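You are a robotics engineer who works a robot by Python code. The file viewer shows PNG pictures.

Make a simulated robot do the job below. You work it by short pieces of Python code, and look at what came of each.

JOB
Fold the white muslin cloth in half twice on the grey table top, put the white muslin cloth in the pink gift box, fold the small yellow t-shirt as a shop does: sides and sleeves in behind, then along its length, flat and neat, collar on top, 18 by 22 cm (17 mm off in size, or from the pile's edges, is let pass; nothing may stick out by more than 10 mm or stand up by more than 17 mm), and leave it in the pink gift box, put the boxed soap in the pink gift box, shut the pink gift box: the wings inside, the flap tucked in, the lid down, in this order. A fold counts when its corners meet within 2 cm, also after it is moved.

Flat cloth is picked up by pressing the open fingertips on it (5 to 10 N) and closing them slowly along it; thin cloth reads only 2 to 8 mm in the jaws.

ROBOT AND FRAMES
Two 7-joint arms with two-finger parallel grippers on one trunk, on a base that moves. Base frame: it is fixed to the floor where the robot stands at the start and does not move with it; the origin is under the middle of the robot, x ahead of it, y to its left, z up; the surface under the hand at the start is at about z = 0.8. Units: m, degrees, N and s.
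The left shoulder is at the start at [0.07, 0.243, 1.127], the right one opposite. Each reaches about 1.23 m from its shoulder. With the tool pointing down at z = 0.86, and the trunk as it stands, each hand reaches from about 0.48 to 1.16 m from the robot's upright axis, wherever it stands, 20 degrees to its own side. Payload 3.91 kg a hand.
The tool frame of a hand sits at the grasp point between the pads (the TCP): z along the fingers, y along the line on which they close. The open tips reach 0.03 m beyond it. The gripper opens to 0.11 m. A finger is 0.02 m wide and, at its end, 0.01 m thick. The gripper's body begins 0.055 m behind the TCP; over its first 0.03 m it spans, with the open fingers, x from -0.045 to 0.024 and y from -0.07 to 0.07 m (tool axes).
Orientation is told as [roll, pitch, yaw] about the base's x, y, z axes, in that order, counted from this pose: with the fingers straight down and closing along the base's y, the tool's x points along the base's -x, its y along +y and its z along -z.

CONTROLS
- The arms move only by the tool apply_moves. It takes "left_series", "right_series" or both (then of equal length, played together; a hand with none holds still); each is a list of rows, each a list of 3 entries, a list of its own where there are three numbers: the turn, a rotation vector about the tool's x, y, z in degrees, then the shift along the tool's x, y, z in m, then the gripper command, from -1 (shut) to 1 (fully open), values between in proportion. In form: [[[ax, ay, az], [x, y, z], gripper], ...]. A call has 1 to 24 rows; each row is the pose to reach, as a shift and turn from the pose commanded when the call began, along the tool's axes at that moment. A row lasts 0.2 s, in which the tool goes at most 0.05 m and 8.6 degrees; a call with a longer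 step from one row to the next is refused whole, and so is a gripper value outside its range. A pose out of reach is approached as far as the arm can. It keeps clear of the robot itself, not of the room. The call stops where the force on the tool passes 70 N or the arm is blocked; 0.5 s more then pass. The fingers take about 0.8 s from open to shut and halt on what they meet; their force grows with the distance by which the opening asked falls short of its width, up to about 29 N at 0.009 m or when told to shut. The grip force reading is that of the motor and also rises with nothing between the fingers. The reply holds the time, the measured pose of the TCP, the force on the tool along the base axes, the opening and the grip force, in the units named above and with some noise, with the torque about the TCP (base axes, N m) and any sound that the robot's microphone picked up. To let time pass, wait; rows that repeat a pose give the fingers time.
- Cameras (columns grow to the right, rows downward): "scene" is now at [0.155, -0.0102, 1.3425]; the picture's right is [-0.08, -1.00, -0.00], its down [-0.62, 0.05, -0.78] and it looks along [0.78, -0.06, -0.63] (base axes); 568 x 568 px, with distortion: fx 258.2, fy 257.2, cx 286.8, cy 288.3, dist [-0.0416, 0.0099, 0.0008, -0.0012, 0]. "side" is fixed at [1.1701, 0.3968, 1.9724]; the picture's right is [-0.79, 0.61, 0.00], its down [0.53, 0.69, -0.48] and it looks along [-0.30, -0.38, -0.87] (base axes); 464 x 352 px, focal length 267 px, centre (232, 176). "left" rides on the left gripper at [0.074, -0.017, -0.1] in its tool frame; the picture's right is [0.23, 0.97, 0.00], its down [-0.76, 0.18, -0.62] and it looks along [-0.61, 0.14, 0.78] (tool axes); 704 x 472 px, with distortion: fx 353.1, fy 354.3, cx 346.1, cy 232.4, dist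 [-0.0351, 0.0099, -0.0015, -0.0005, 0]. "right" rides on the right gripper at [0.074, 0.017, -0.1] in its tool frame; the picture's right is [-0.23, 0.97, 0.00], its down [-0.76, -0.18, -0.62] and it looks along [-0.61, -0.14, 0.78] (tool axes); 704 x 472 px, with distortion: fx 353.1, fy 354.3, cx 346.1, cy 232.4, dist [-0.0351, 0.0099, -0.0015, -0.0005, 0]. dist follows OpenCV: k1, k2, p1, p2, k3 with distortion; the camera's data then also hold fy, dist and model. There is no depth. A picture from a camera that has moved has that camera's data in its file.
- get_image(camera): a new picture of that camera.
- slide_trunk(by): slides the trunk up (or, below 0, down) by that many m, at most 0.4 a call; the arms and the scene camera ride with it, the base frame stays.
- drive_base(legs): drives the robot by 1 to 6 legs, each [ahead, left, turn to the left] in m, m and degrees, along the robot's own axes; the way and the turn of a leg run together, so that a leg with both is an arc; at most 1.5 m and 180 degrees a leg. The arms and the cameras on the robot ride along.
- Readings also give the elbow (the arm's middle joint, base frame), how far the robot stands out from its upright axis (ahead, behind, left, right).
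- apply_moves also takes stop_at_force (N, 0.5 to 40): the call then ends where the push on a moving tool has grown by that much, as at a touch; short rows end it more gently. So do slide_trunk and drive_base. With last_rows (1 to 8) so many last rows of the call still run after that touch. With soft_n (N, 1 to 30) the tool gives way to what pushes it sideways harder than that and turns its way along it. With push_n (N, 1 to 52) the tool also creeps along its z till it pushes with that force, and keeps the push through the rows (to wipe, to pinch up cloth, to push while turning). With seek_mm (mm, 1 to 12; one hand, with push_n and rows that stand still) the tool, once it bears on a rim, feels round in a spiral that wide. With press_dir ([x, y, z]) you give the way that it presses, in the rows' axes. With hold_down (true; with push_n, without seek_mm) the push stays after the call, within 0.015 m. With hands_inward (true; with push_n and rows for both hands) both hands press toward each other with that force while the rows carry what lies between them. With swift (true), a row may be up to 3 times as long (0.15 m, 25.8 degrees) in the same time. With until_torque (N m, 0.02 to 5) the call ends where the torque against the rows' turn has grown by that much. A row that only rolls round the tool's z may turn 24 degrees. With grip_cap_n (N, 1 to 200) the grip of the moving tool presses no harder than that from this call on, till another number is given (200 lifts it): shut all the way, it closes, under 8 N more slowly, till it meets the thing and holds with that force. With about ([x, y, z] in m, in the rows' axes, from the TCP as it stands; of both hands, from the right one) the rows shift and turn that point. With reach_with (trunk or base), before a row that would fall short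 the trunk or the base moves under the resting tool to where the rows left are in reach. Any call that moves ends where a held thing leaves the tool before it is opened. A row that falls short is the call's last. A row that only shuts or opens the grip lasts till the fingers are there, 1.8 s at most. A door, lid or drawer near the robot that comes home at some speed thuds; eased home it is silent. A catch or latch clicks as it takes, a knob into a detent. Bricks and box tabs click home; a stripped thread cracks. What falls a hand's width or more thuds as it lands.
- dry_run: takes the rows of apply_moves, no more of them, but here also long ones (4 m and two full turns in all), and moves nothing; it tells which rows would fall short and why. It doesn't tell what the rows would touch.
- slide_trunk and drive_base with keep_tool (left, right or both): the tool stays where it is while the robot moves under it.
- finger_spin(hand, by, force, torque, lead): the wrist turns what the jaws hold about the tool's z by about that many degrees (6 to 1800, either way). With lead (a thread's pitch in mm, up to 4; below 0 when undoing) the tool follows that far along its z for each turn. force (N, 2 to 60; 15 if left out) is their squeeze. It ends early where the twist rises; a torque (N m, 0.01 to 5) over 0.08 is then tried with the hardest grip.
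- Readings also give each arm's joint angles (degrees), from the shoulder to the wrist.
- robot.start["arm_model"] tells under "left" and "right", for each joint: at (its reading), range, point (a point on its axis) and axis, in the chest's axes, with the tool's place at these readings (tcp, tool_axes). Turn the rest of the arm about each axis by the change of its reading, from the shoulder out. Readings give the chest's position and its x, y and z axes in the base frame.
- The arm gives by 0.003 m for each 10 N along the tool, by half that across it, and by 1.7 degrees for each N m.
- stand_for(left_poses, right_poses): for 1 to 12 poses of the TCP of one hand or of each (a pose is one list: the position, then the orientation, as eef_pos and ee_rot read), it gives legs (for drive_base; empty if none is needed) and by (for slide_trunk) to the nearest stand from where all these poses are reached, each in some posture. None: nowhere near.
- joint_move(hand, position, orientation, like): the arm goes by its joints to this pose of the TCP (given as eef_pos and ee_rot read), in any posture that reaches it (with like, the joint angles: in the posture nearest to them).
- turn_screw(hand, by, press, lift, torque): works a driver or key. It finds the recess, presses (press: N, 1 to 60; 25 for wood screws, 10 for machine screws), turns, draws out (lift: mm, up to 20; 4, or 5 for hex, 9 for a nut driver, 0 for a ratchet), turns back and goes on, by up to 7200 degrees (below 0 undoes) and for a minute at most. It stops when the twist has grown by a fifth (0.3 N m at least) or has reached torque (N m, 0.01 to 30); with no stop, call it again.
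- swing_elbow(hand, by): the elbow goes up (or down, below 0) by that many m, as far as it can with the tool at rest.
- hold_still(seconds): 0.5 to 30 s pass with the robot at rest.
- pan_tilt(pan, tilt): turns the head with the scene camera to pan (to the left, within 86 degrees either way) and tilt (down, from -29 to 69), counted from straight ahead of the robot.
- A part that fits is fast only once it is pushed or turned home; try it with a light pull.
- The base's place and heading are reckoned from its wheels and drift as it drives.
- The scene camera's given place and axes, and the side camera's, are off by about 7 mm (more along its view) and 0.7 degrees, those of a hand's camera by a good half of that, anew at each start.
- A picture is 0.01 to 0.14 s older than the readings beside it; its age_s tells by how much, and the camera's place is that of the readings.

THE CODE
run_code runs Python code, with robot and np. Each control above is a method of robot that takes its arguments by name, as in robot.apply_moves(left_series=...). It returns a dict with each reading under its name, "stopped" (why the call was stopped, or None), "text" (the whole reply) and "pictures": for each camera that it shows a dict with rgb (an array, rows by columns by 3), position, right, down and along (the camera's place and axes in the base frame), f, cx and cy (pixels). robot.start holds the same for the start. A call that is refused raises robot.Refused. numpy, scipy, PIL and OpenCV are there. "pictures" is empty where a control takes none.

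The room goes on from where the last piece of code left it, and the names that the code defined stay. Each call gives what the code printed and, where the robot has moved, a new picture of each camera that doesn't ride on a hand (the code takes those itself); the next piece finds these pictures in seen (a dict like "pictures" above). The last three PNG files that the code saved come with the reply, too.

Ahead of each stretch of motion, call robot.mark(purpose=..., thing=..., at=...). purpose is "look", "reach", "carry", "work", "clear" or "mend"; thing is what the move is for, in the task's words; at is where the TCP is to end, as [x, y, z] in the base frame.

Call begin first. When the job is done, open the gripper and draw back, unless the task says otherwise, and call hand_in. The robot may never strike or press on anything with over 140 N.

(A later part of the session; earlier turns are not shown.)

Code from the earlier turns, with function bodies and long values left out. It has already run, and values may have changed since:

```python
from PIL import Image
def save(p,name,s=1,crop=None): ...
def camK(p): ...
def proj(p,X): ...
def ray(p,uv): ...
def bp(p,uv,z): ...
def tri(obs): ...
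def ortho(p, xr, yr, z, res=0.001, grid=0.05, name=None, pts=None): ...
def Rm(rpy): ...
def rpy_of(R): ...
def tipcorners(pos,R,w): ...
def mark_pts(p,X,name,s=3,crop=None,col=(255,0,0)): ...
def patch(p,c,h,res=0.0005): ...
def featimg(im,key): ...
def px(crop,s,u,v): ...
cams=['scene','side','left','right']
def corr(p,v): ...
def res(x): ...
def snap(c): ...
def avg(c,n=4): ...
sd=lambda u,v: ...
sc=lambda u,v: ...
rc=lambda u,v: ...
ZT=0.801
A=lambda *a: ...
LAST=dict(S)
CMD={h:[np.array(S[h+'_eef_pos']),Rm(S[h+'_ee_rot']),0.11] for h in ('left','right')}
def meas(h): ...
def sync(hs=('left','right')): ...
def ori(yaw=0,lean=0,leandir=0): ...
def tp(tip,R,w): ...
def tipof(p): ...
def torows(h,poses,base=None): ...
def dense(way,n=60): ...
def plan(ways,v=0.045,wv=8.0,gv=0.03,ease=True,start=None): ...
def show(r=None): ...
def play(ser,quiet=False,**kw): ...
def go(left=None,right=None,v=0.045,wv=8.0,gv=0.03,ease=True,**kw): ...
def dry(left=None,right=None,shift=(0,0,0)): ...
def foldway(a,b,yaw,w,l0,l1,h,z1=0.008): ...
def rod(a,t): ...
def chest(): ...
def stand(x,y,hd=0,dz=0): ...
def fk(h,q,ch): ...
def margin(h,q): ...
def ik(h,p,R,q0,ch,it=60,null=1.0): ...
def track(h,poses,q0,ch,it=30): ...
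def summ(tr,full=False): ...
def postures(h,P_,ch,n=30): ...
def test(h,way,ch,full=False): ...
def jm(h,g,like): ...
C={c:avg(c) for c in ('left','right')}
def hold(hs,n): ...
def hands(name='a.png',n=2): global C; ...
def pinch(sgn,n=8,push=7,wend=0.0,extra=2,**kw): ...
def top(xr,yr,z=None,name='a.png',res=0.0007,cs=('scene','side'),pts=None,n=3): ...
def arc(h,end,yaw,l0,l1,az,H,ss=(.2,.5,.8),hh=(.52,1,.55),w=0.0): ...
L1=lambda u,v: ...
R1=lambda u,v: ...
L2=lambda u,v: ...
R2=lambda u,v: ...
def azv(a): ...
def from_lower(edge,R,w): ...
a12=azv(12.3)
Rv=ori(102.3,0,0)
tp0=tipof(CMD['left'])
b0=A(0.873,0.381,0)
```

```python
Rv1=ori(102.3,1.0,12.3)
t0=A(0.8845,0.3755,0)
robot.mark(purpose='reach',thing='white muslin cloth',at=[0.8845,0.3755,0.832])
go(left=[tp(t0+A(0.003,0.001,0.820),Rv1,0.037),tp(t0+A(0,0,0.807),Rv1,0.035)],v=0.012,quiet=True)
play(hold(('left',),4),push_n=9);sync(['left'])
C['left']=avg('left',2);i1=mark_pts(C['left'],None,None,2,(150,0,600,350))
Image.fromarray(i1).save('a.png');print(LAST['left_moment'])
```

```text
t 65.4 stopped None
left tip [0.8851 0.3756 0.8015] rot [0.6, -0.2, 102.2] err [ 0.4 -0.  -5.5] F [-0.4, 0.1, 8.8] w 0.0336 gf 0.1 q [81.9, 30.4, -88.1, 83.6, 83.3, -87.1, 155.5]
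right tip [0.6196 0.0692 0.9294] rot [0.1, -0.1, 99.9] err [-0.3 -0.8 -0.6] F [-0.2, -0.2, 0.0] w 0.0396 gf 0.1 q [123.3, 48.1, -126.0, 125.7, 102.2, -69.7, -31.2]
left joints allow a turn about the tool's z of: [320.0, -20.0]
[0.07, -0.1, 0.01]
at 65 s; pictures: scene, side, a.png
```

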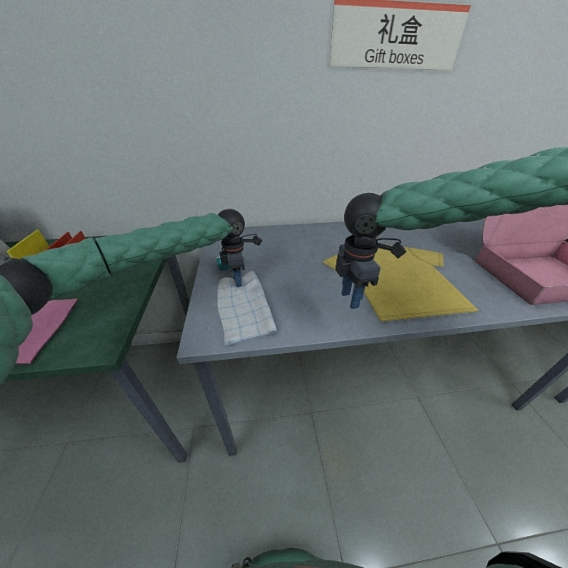

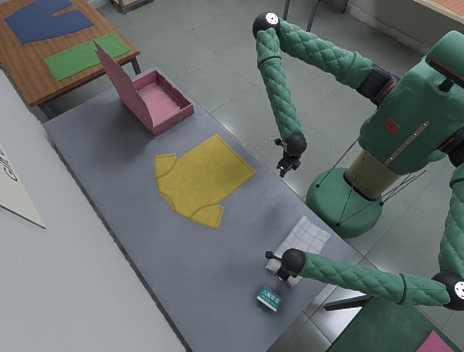

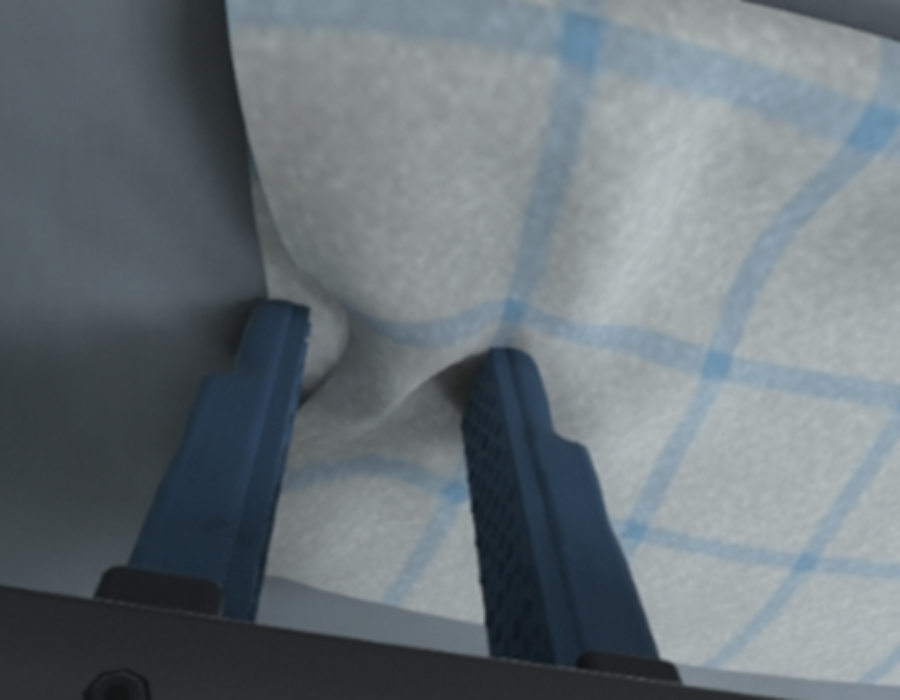

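```python
robot.mark(purpose='work',thing='white muslin cloth',at=[0.66,0.335,0.84])
pinch({'left':-a12},n=6,extra=1,push=9)
C['left']=avg('left',2);i1=mark_pts(C['left'],None,None,2,(150,0,600,350))
tp0=tipof(CMD['left'])
go(left=[tp(tp0+A(0,0,0.008)-a12*0.002,Rv,0),tp(tp0+A(0,0,0.038)-a12*0.018,ori(102.3,5,192.3),0)],v=0.015)
sync(['left'])
C['left']=avg('left',2);C['scene']=avg('scene');C['side']=avg('side')
Image.fromarray(np.hstack([i1,mark_pts(C['left'],None,None,2,(150,0,600,350))])).save('a.png')
Image.fromarray(np.hstack([mark_pts(C['side'],None,None,10,(255,230,325,300)),mark_pts(C['scene'],None,None,7,(195,245,295,345))])).save('b.png')
```

```text
t 67.0 stopped None
left tip [0.8697 0.3721 0.8016] rot [0.8, -0.3, 102.2] err [ 0.3 -0.2  0.1] F [2.7, 0.3, 9.0] w 0.008 gf 6.9 q [81.6, 31.1, -87.9, 86.1, 83.2, -87.4, 157.1]
right tip [0.6197 0.0692 0.9294] rot [0.1, -0.1, 99.9] err [-0.2 -0.8 -0.6] F [-0.2, -0.3, 0.1] w 0.0396 gf 0.0 q [123.3, 48.1, -126.0, 125.7, 102.2, -69.7, -31.2]
left joints allow a turn about the tool's z of: [320.0, -10.0]
t 68.2 stopped None
left tip [0.8517 0.368  0.8355] rot [-4.7, 0.1, 102.4] err [-0.2 -0.2 -4.1] F [0.2, -0.5, 0.0] w 0.0022 gf 29.2 q [83.2, 33.2, -87.3, 92.9, 79.4, -87.4, 162.1]
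right tip [0.6198 0.0691 0.9295] rot [0.1, -0.1, 99.9] err [-0.1 -0.9 -0.5] F [-0.3, -0.3, -0.1] w 0.0396 gf 0.1 q [123.3, 48.1, -125.9, 125.8, 102.2, -69.8, -31.2]
left joints allow a turn about the tool's z of: [330.0, -10.0]
at 68 s; pictures: scene, side, a.png, b.png
```

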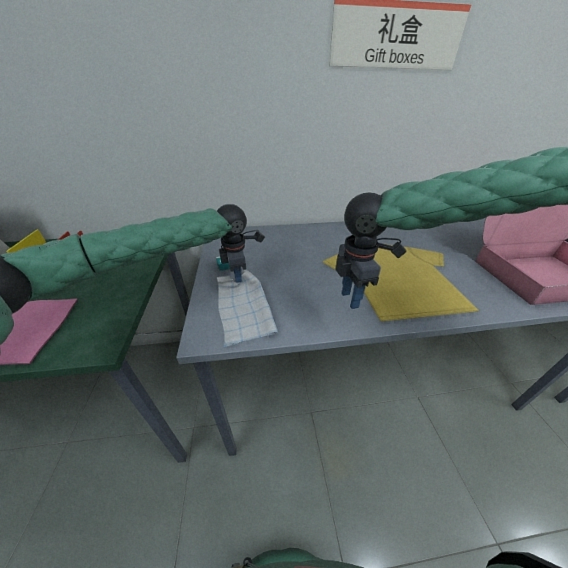

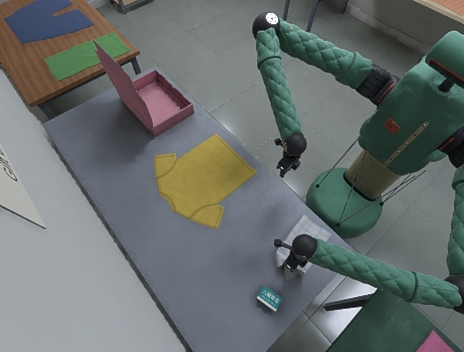

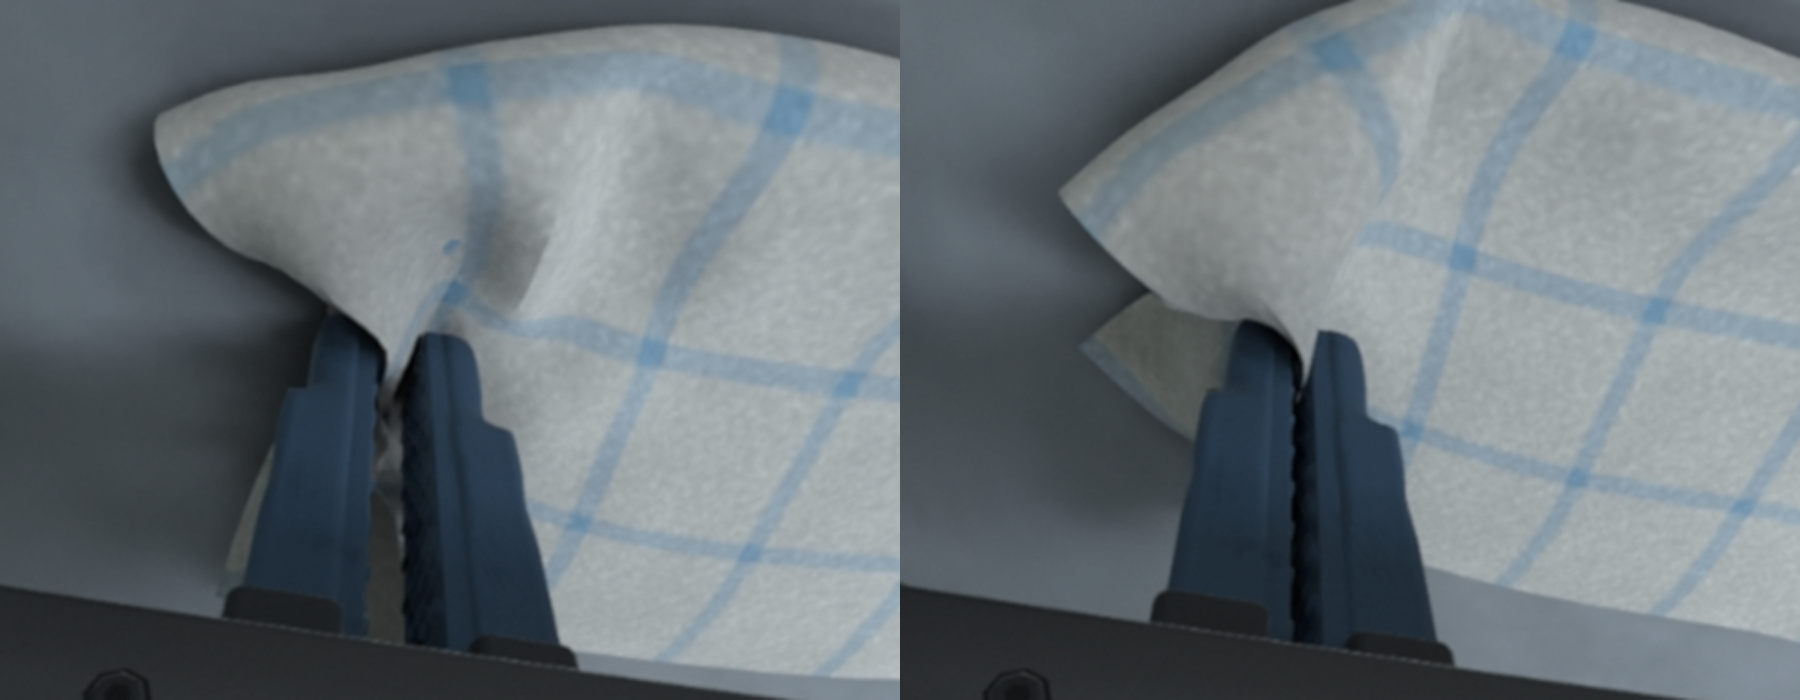

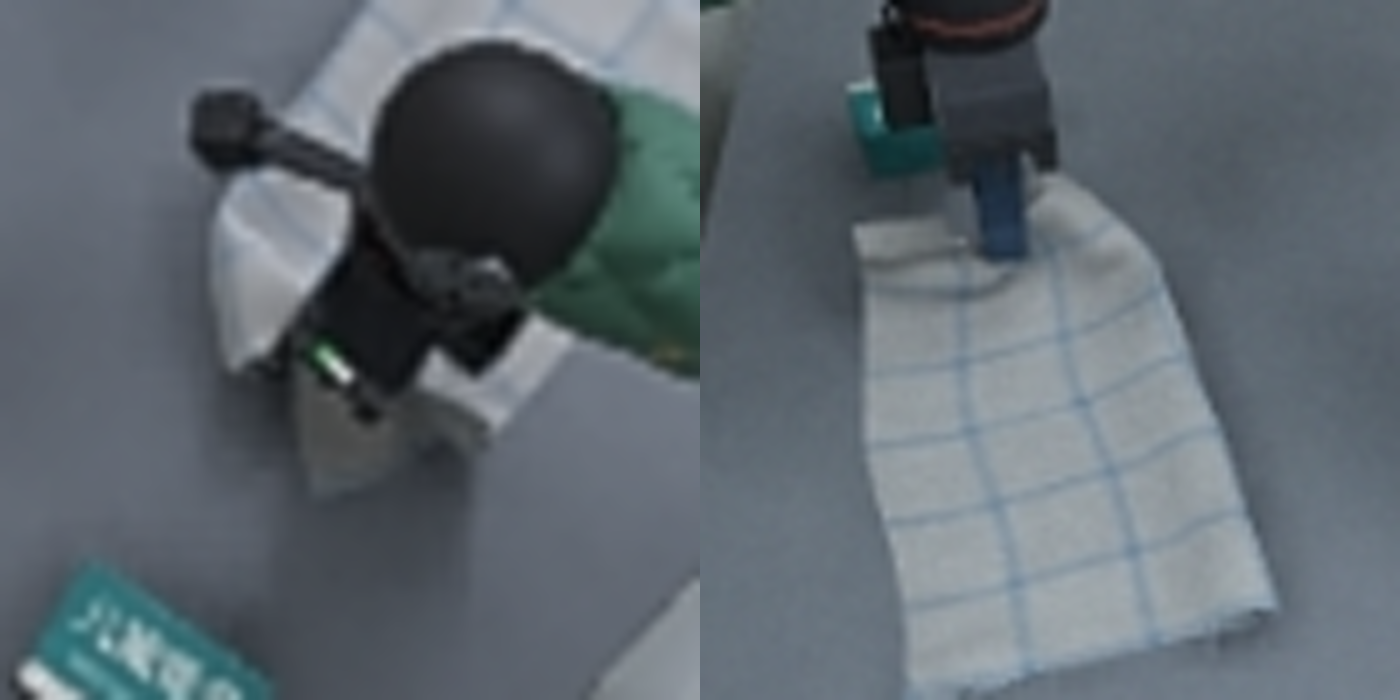

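```python
nm=A(0.620,0.322,0)
def f2(d,z,l,w=0): return tp(nm+a12*d+A(0,0,ZT+z),ori(102.3,l,192.3),w)
wl=[f2(0.195,0.072,12),f2(0.15,0.088,22),f2(0.105,0.062,33),f2(0.08,0.04,38)]
print(dry(wl+[f2(0.05,0.014,42)]))
go(left=wl,v=0.02)
C['left']=avg('left',2);C['scene']=avg('scene');C['side']=avg('side');C['right']=avg('right',2)
Image.fromarray(np.hstack([C['left']['rgb'],C['right']['rgb']])).save('a.png')
Image.fromarray(np.hstack([mark_pts(C['side'],None,None,10,(275,205,345,275)),mark_pts(C['scene'],None,None,7,(195,270,295,370))])).save('b.png')
```

```text
every row is in reach
t 71.2 stopped None
left tip [0.6972 0.3391 0.8407] rot [-37.9, -0.1, 102.2] err [-0.9  0.1 -0.2] F [0.4, -0.1, -0.4] w 0.0022 gf 29.0 q [55.8, 33.6, -66.7, 126.3, 27.8, -107.4, 172.7]
right tip [0.6198 0.0691 0.9292] rot [0.1, -0.1, 99.9] err [-0.1 -0.9 -0.8] F [-0.1, -0.4, 0.1] w 0.0396 gf 0.1 q [123.2, 48.0, -126.0, 125.6, 102.1, -69.6, -31.3]
left joints allow a turn about the tool's z of: [360.0, -60.0]
at 72 s; pictures: scene, side, a.png, b.png
```

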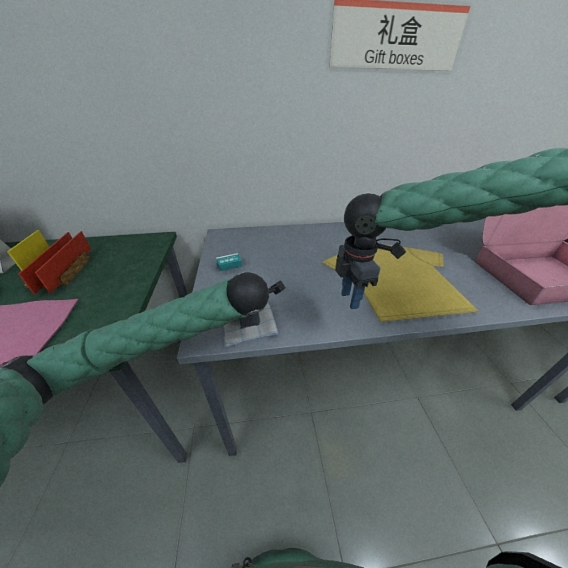

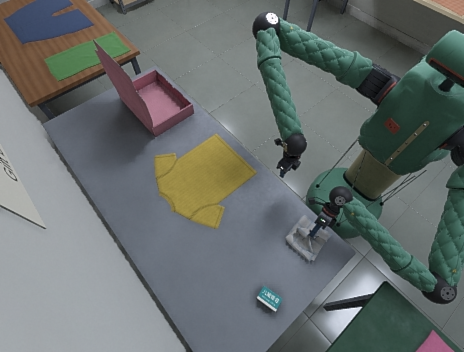

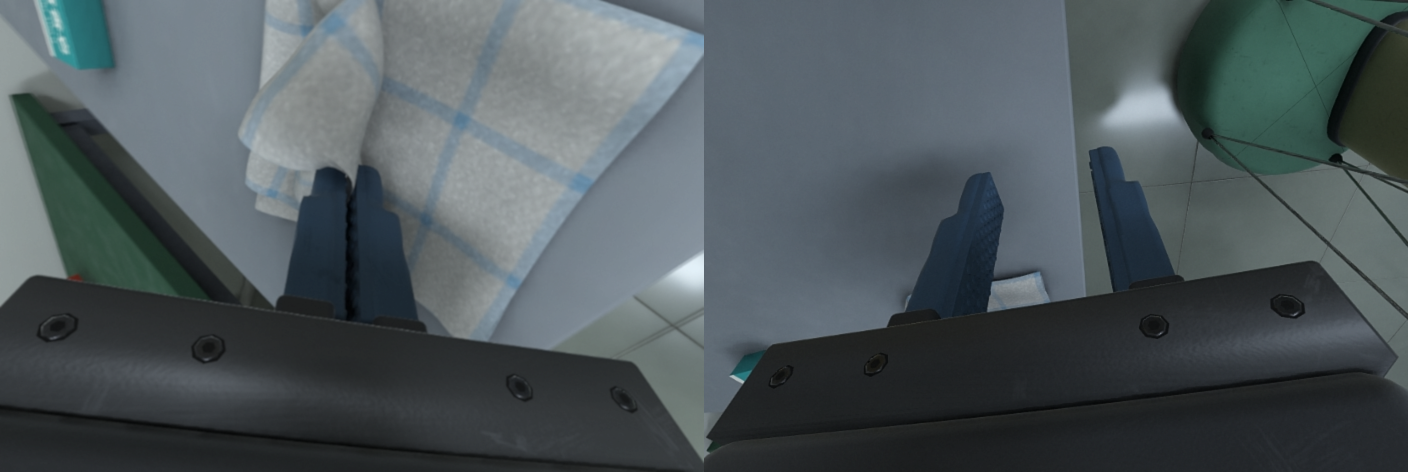

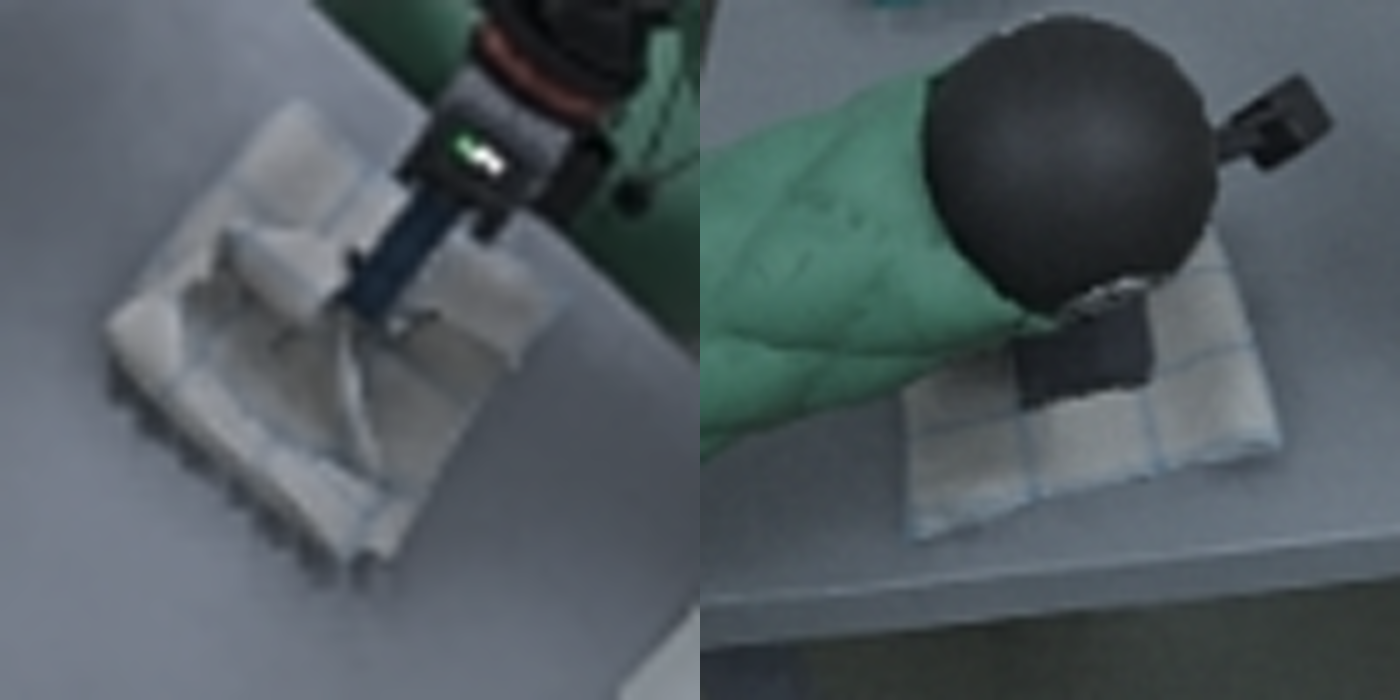

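```python
top((0.56,0.86),(0.22,0.5),cs=('scene','side','left'),res=0.0005,name='b.png',n=6,z=0.808)
```

```text
at 72 s; pictures: b.png
```

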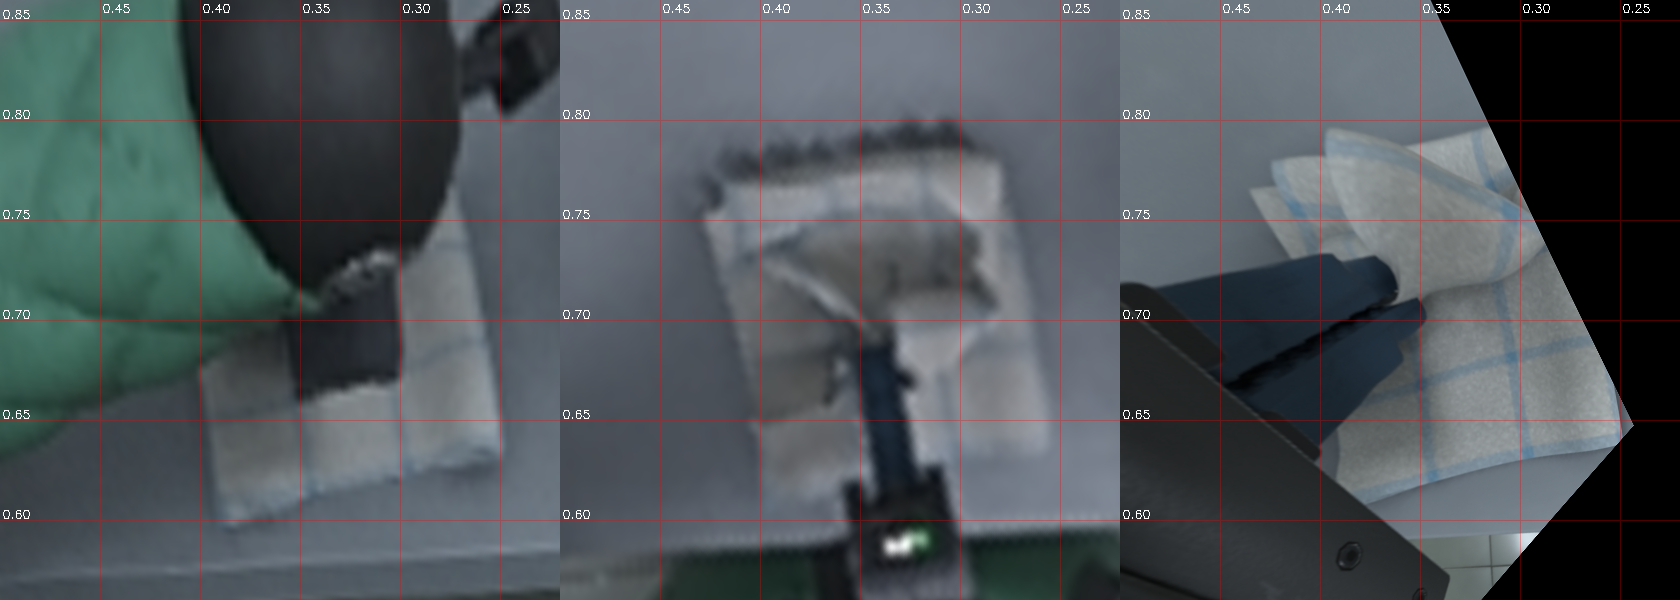

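```python
go(left=[f2(0.06,0.026,41),f2(0.046,0.017,42)],v=0.012)
C['side']=avg('side');C['left']=avg('left',2);i1=mark_pts(C['side'],None,None,10,(275,205,345,275));l1=C['left']['rgb']
Rr=CMD['left'][1];e1=tipof(CMD['left'])
robot.mark(purpose='clear',thing='white muslin cloth',at=[0.58,0.32,0.88])
go(left=[tp(from_lower(e1,Rr,0.045),Rr,0.045)],v=0.01,gv=0.02)
C['side']=avg('side');C['left']=avg('left',2)
Image.fromarray(np.hstack([l1,C['left']['rgb']])).save('a.png')
Image.fromarray(np.hstack([i1,mark_pts(C['side'],None,None,10,(275,205,345,275))])).save('b.png')
```

```text
t 73.1 stopped None
left tip [0.6642 0.3329 0.8174] rot [-42.1, 0.0, 102.1] err [-0.8  1.2 -0.6] F [1.0, 0.1, -0.3] w 0.0022 gf 29.1 q [49.4, 32.5, -66.3, 129.9, 17.4, -109.3, 171.5]
right tip [0.6198 0.0692 0.9294] rot [0.1, -0.1, 99.9] err [-0.1 -0.8 -0.6] F [-0.1, -0.3, -0.1] w 0.0396 gf 0.2 q [123.1, 48.0, -126.0, 125.6, 102.1, -69.6, -31.3]
left joints allow a turn about the tool's z of: [360.0, -60.0]
t 74.0 stopped None
left tip [0.6806 0.3362 0.8322] rot [-42.3, 0.0, 102.1] err [-0.8  0.9 -0.9] F [0.2, -0.1, -0.4] w 0.045 gf 0.0 q [46.5, 30.6, -60.5, 128.8, 15.7, -110.2, 165.9]
right tip [0.6198 0.0692 0.9295] rot [0.1, -0.1, 99.9] err [-0.1 -0.8 -0.5] F [-0.1, -0.2, 0.1] w 0.0396 gf 0.1 q [123.1, 48.0, -126.0, 125.6, 102.1, -69.6, -31.3]
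left joints allow a turn about the tool's z of: [360.0, -60.0]
at 74 s; pictures: scene, side, a.png, b.png
```

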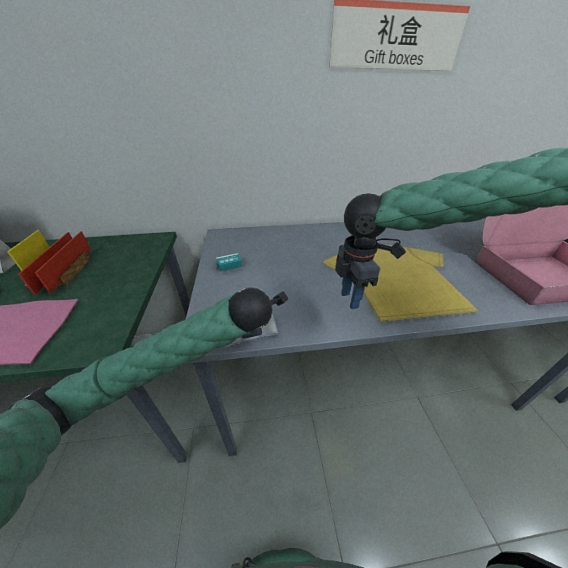

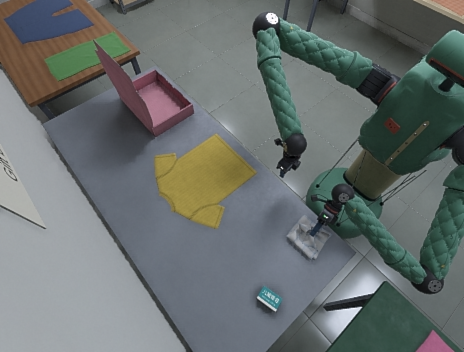

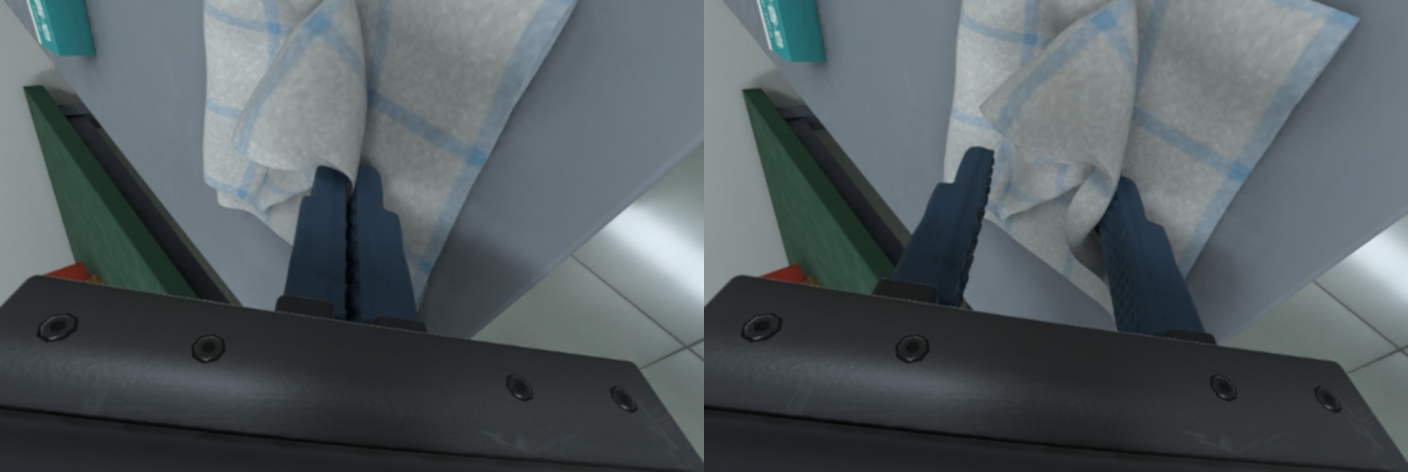

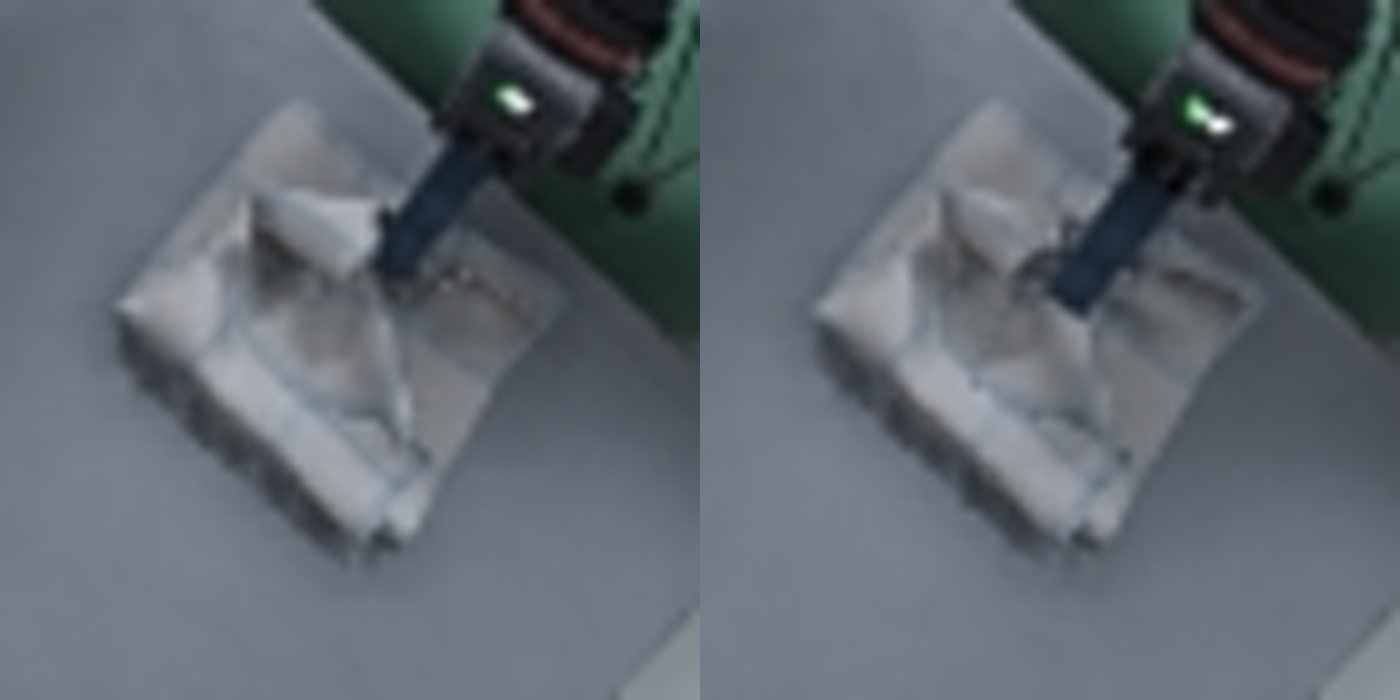

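```python
go(left=[tp(from_lower(e1-a12*0.04+A(0,0,0.002),Rr,0.045),Rr,0.045),tp([0.625,0.40,0.90],ori(80,15,170),0.045)],v=0.03)
top((0.56,0.86),(0.22,0.5),cs=('scene','side','left'),res=0.0005,name='b.png',n=5,z=0.808)
Image.fromarray(np.hstack([mark_pts(C['side'],None,None,10,(275,205,345,275)),mark_pts(C['scene'],None,None,8.75,(210,275,290,355))])).save('c.png')
mark_pts(C['left'],None,'a.png',2)
```

```text
t 76.5 stopped None
left tip [0.6246 0.4008 0.8982] rot [-15.3, 0.0, 80.1] err [-0.6  0.9 -1.9] F [0.1, -0.2, 0.0] w 0.045 gf 0.0 q [53.3, 40.3, -50.1, 131.2, 61.4, -111.0, 151.5]
right tip [0.6197 0.0698 0.9295] rot [0.1, 0.0, 99.9] err [-0.2 -0.2 -0.5] F [0.0, 0.1, 0.0] w 0.0396 gf 0.1 q [123.1, 48.0, -126.0, 125.6, 102.1, -69.6, -31.3]
left joints allow a turn about the tool's z of: [330.0, -20.0]
at 77 s; pictures: scene, side, b.png, c.png, a.png
```

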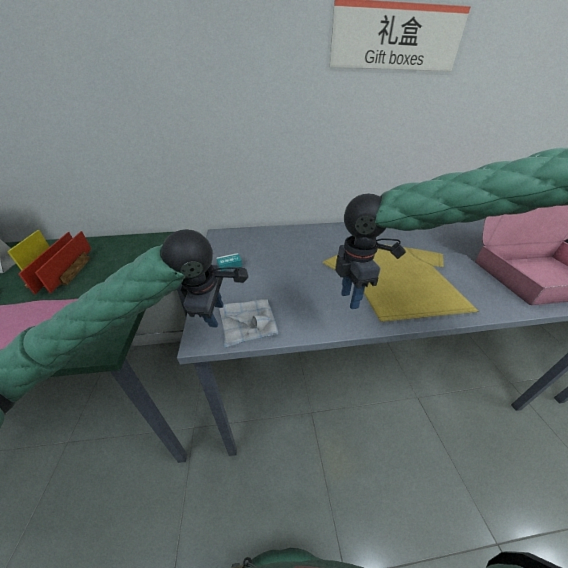

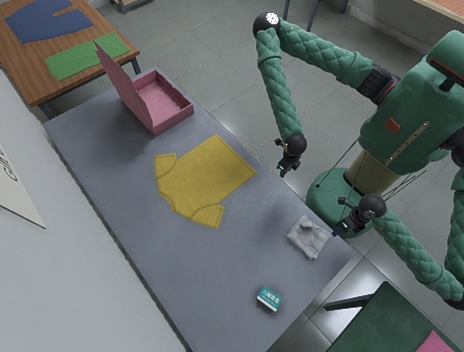

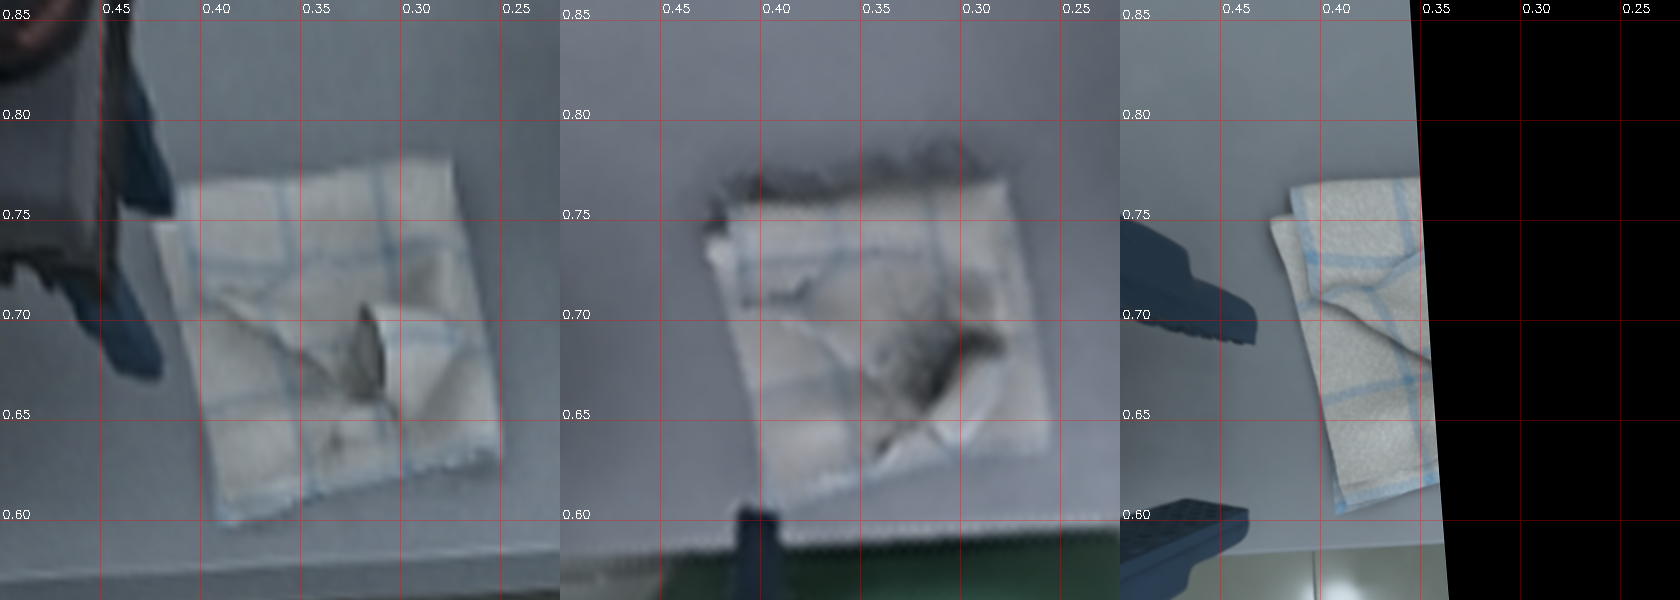

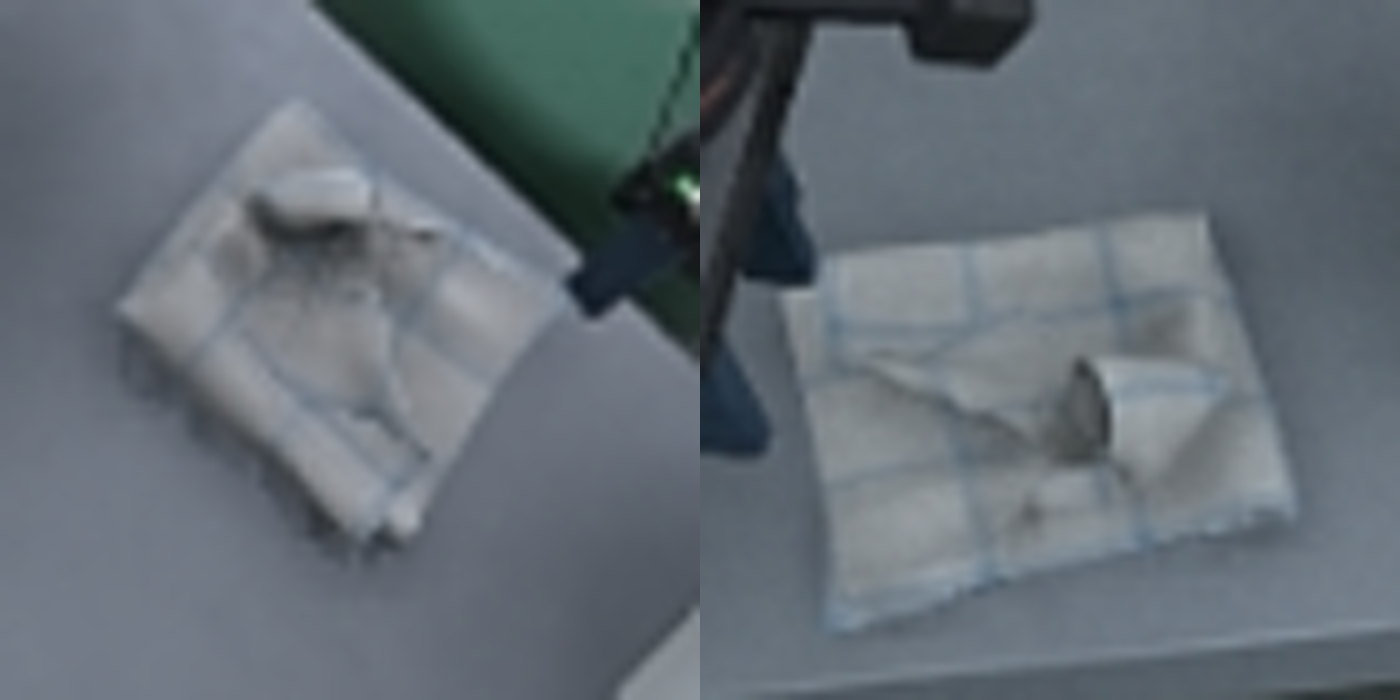

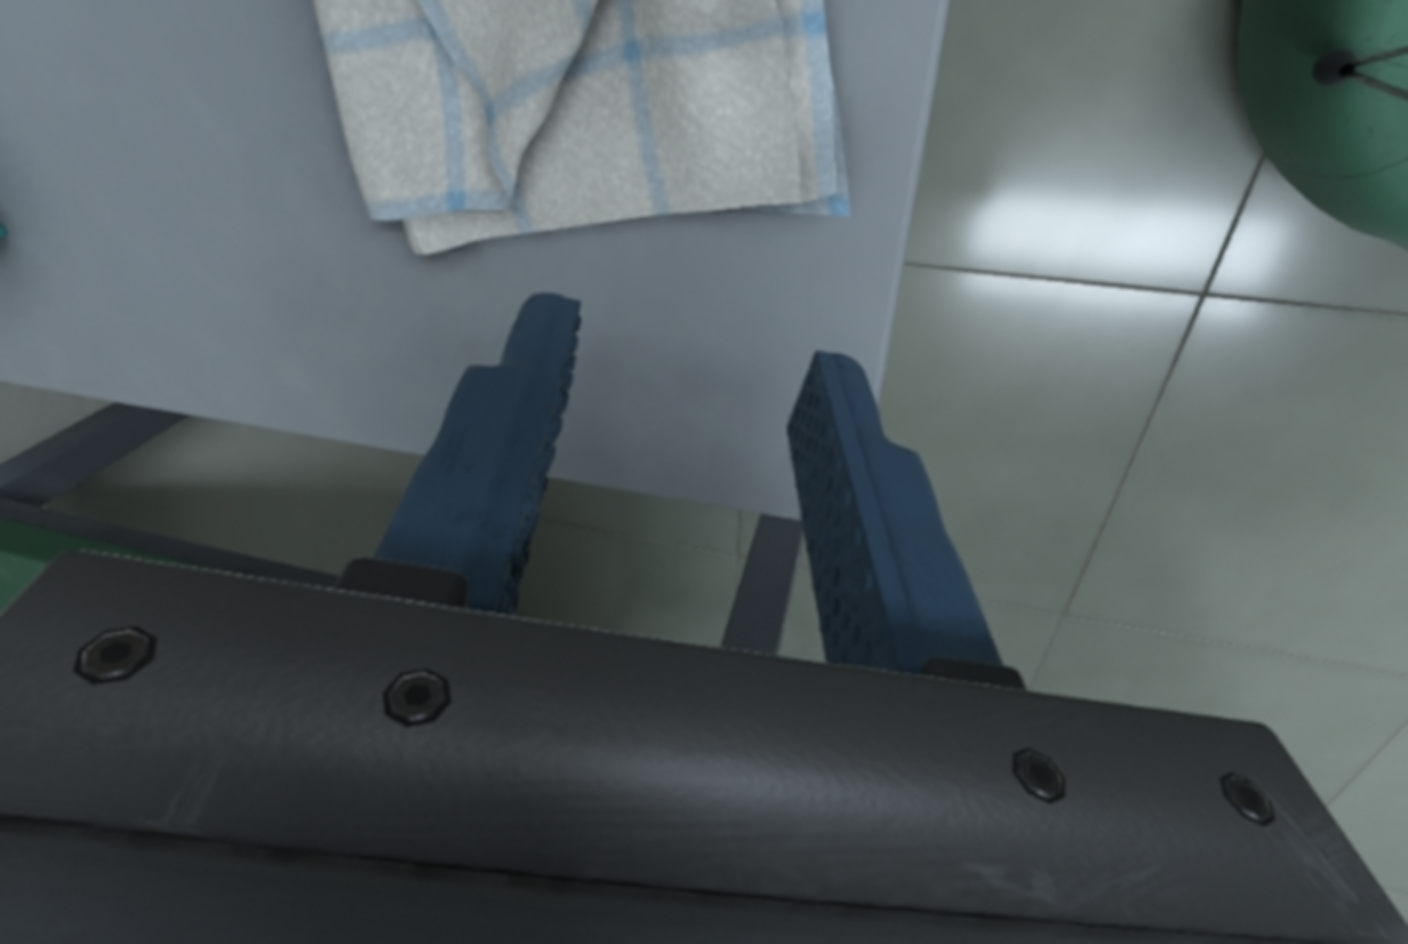

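```python
robot.mark(purpose='mend',thing='white muslin cloth',at=[0.70,0.38,0.91])
wl=[tp([0.71,0.385,0.885],ori(20,20,100),0.035)]
wr=[tp([0.665,0.265,0.885],ori(100,20,-80),0.05)]
print(dry(wl,wr))
go(left=wl,right=wr)
for c in cams: C[c]=avg(c,3)
mark_pts(C['left'],None,'a.png',2,(0,0,704,360));mark_pts(C['right'],None,'b.png',2,(0,0,704,360))
```

```text
every row is in reach
t 79.3 stopped None
left tip [0.7094 0.3863 0.8841] rot [-20.1, 3.3, 19.5] err [-0.7  1.5 -1. ] F [0.5, -0.2, -0.3] w 0.035 gf 0.1 q [57.5, 42.7, -52.8, 115.6, 79.2, -91.9, 83.1]
right tip [0.6651 0.2645 0.8848] rot [-0.1, -20.0, 100.1] err [ 0.  -0.5 -0.2] F [-0.3, -0.5, 0.6] w 0.0486 gf 0.0 q [109.3, 35.0, -116.7, 115.4, 108.1, -51.7, -29.7]
left joints allow a turn about the tool's z of: [250.0, -90.0] | right joints allow a turn about the tool's z of: [230.0, -140.0]
at 79 s; pictures: scene, side, a.png, b.png
```

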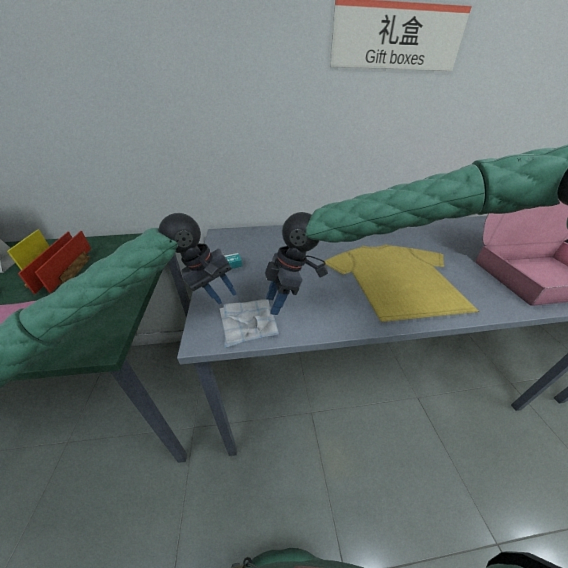

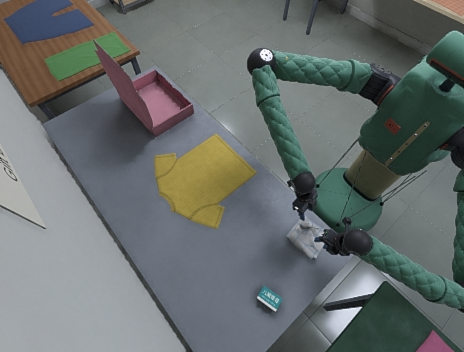

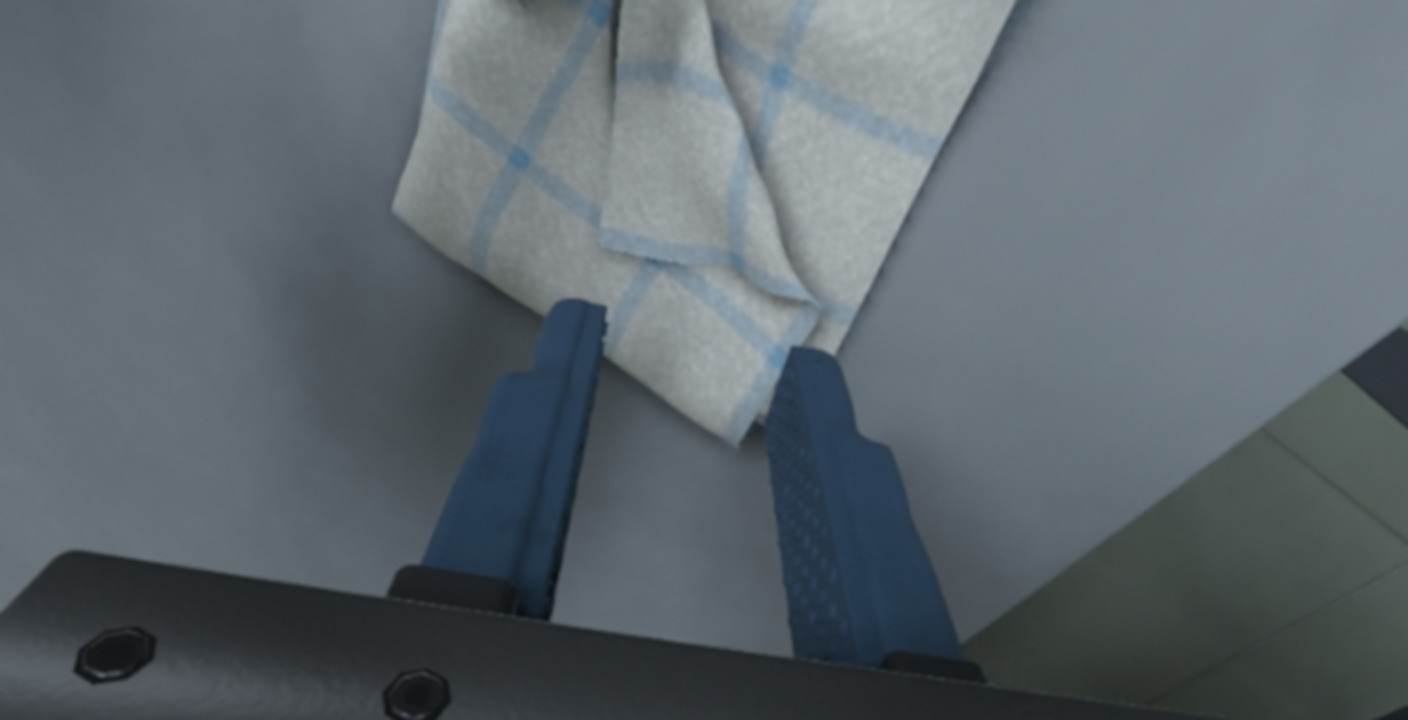

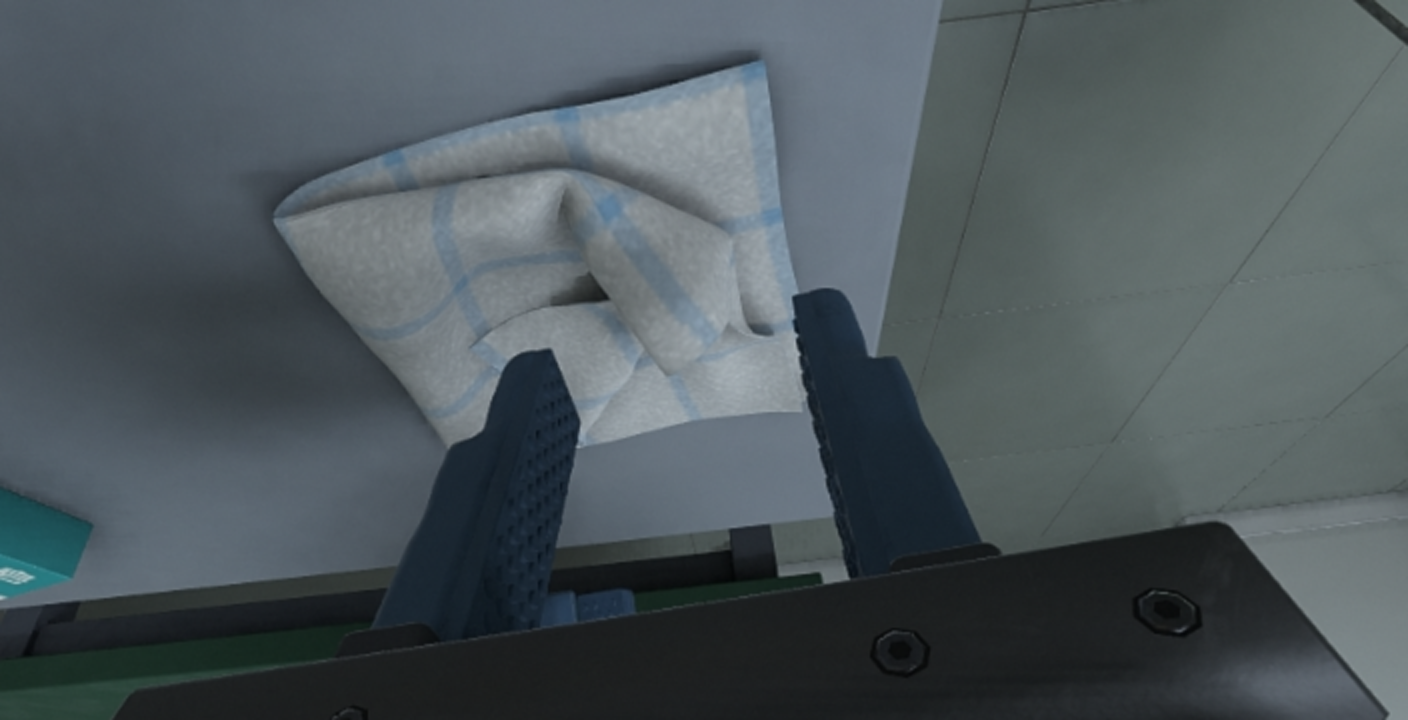

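```python
L1=lambda u,v:(C['left'],px((0,0),2,u,v));R1=lambda u,v:(C['right'],px((0,0),2,u,v));S1=lambda u,v:(C['scene'],px((210,275),8.75,u-700,v))
for n,o in {'flap corner':[L1(598,245),R1(468,347)],'flap line':[L1(617,72),R1(612,303)],'fold2 right':[L1(391,209),R1(274,217)],'grid':[L1(520,158),R1(462,283)],
 'cone tip':[R1(668,376),S1(1083,358)],'cone base':[R1(568,175),S1(1232,385)],'cone line':[R1(720,335),S1(1113,398)],'near right':[R1(763,60),S1(1296,518)],'cone near':[R1(733,235),S1(1130,480)]}.items():
    X,e=tri(o);print(n,X.round(4),e)
Image.fromarray(np.hstack([mark_pts(C['right'],None,None,5,(200,60,420,230)),mark_pts(C['scene'],None,None,17,(235,298,280,348))])).save('a.png')
```

```text
flap corner [0.7394 0.338  0.8075] [0.0, 0.0]
flap line [0.6896 0.32   0.8116] [0.0042, 0.0042]
fold2 right [0.7738 0.274  0.8125] [0.0003, 0.0003]
grid [0.7314 0.3055 0.8106] [0.0004, 0.0004]
cone tip [0.6685 0.3145 0.8472] [0.0003, 0.0003]
cone base [0.6902 0.269  0.8108] [0.0011, 0.0011]
cone line [0.6531 0.3045 0.8431] [0.0008, 0.0008]
near right [0.6374 0.2492 0.8009] [0.0006, 0.0006]
cone near [0.6468 0.2997 0.8099] [0.0031, 0.0031]
at 79 s; pictures: a.png
```

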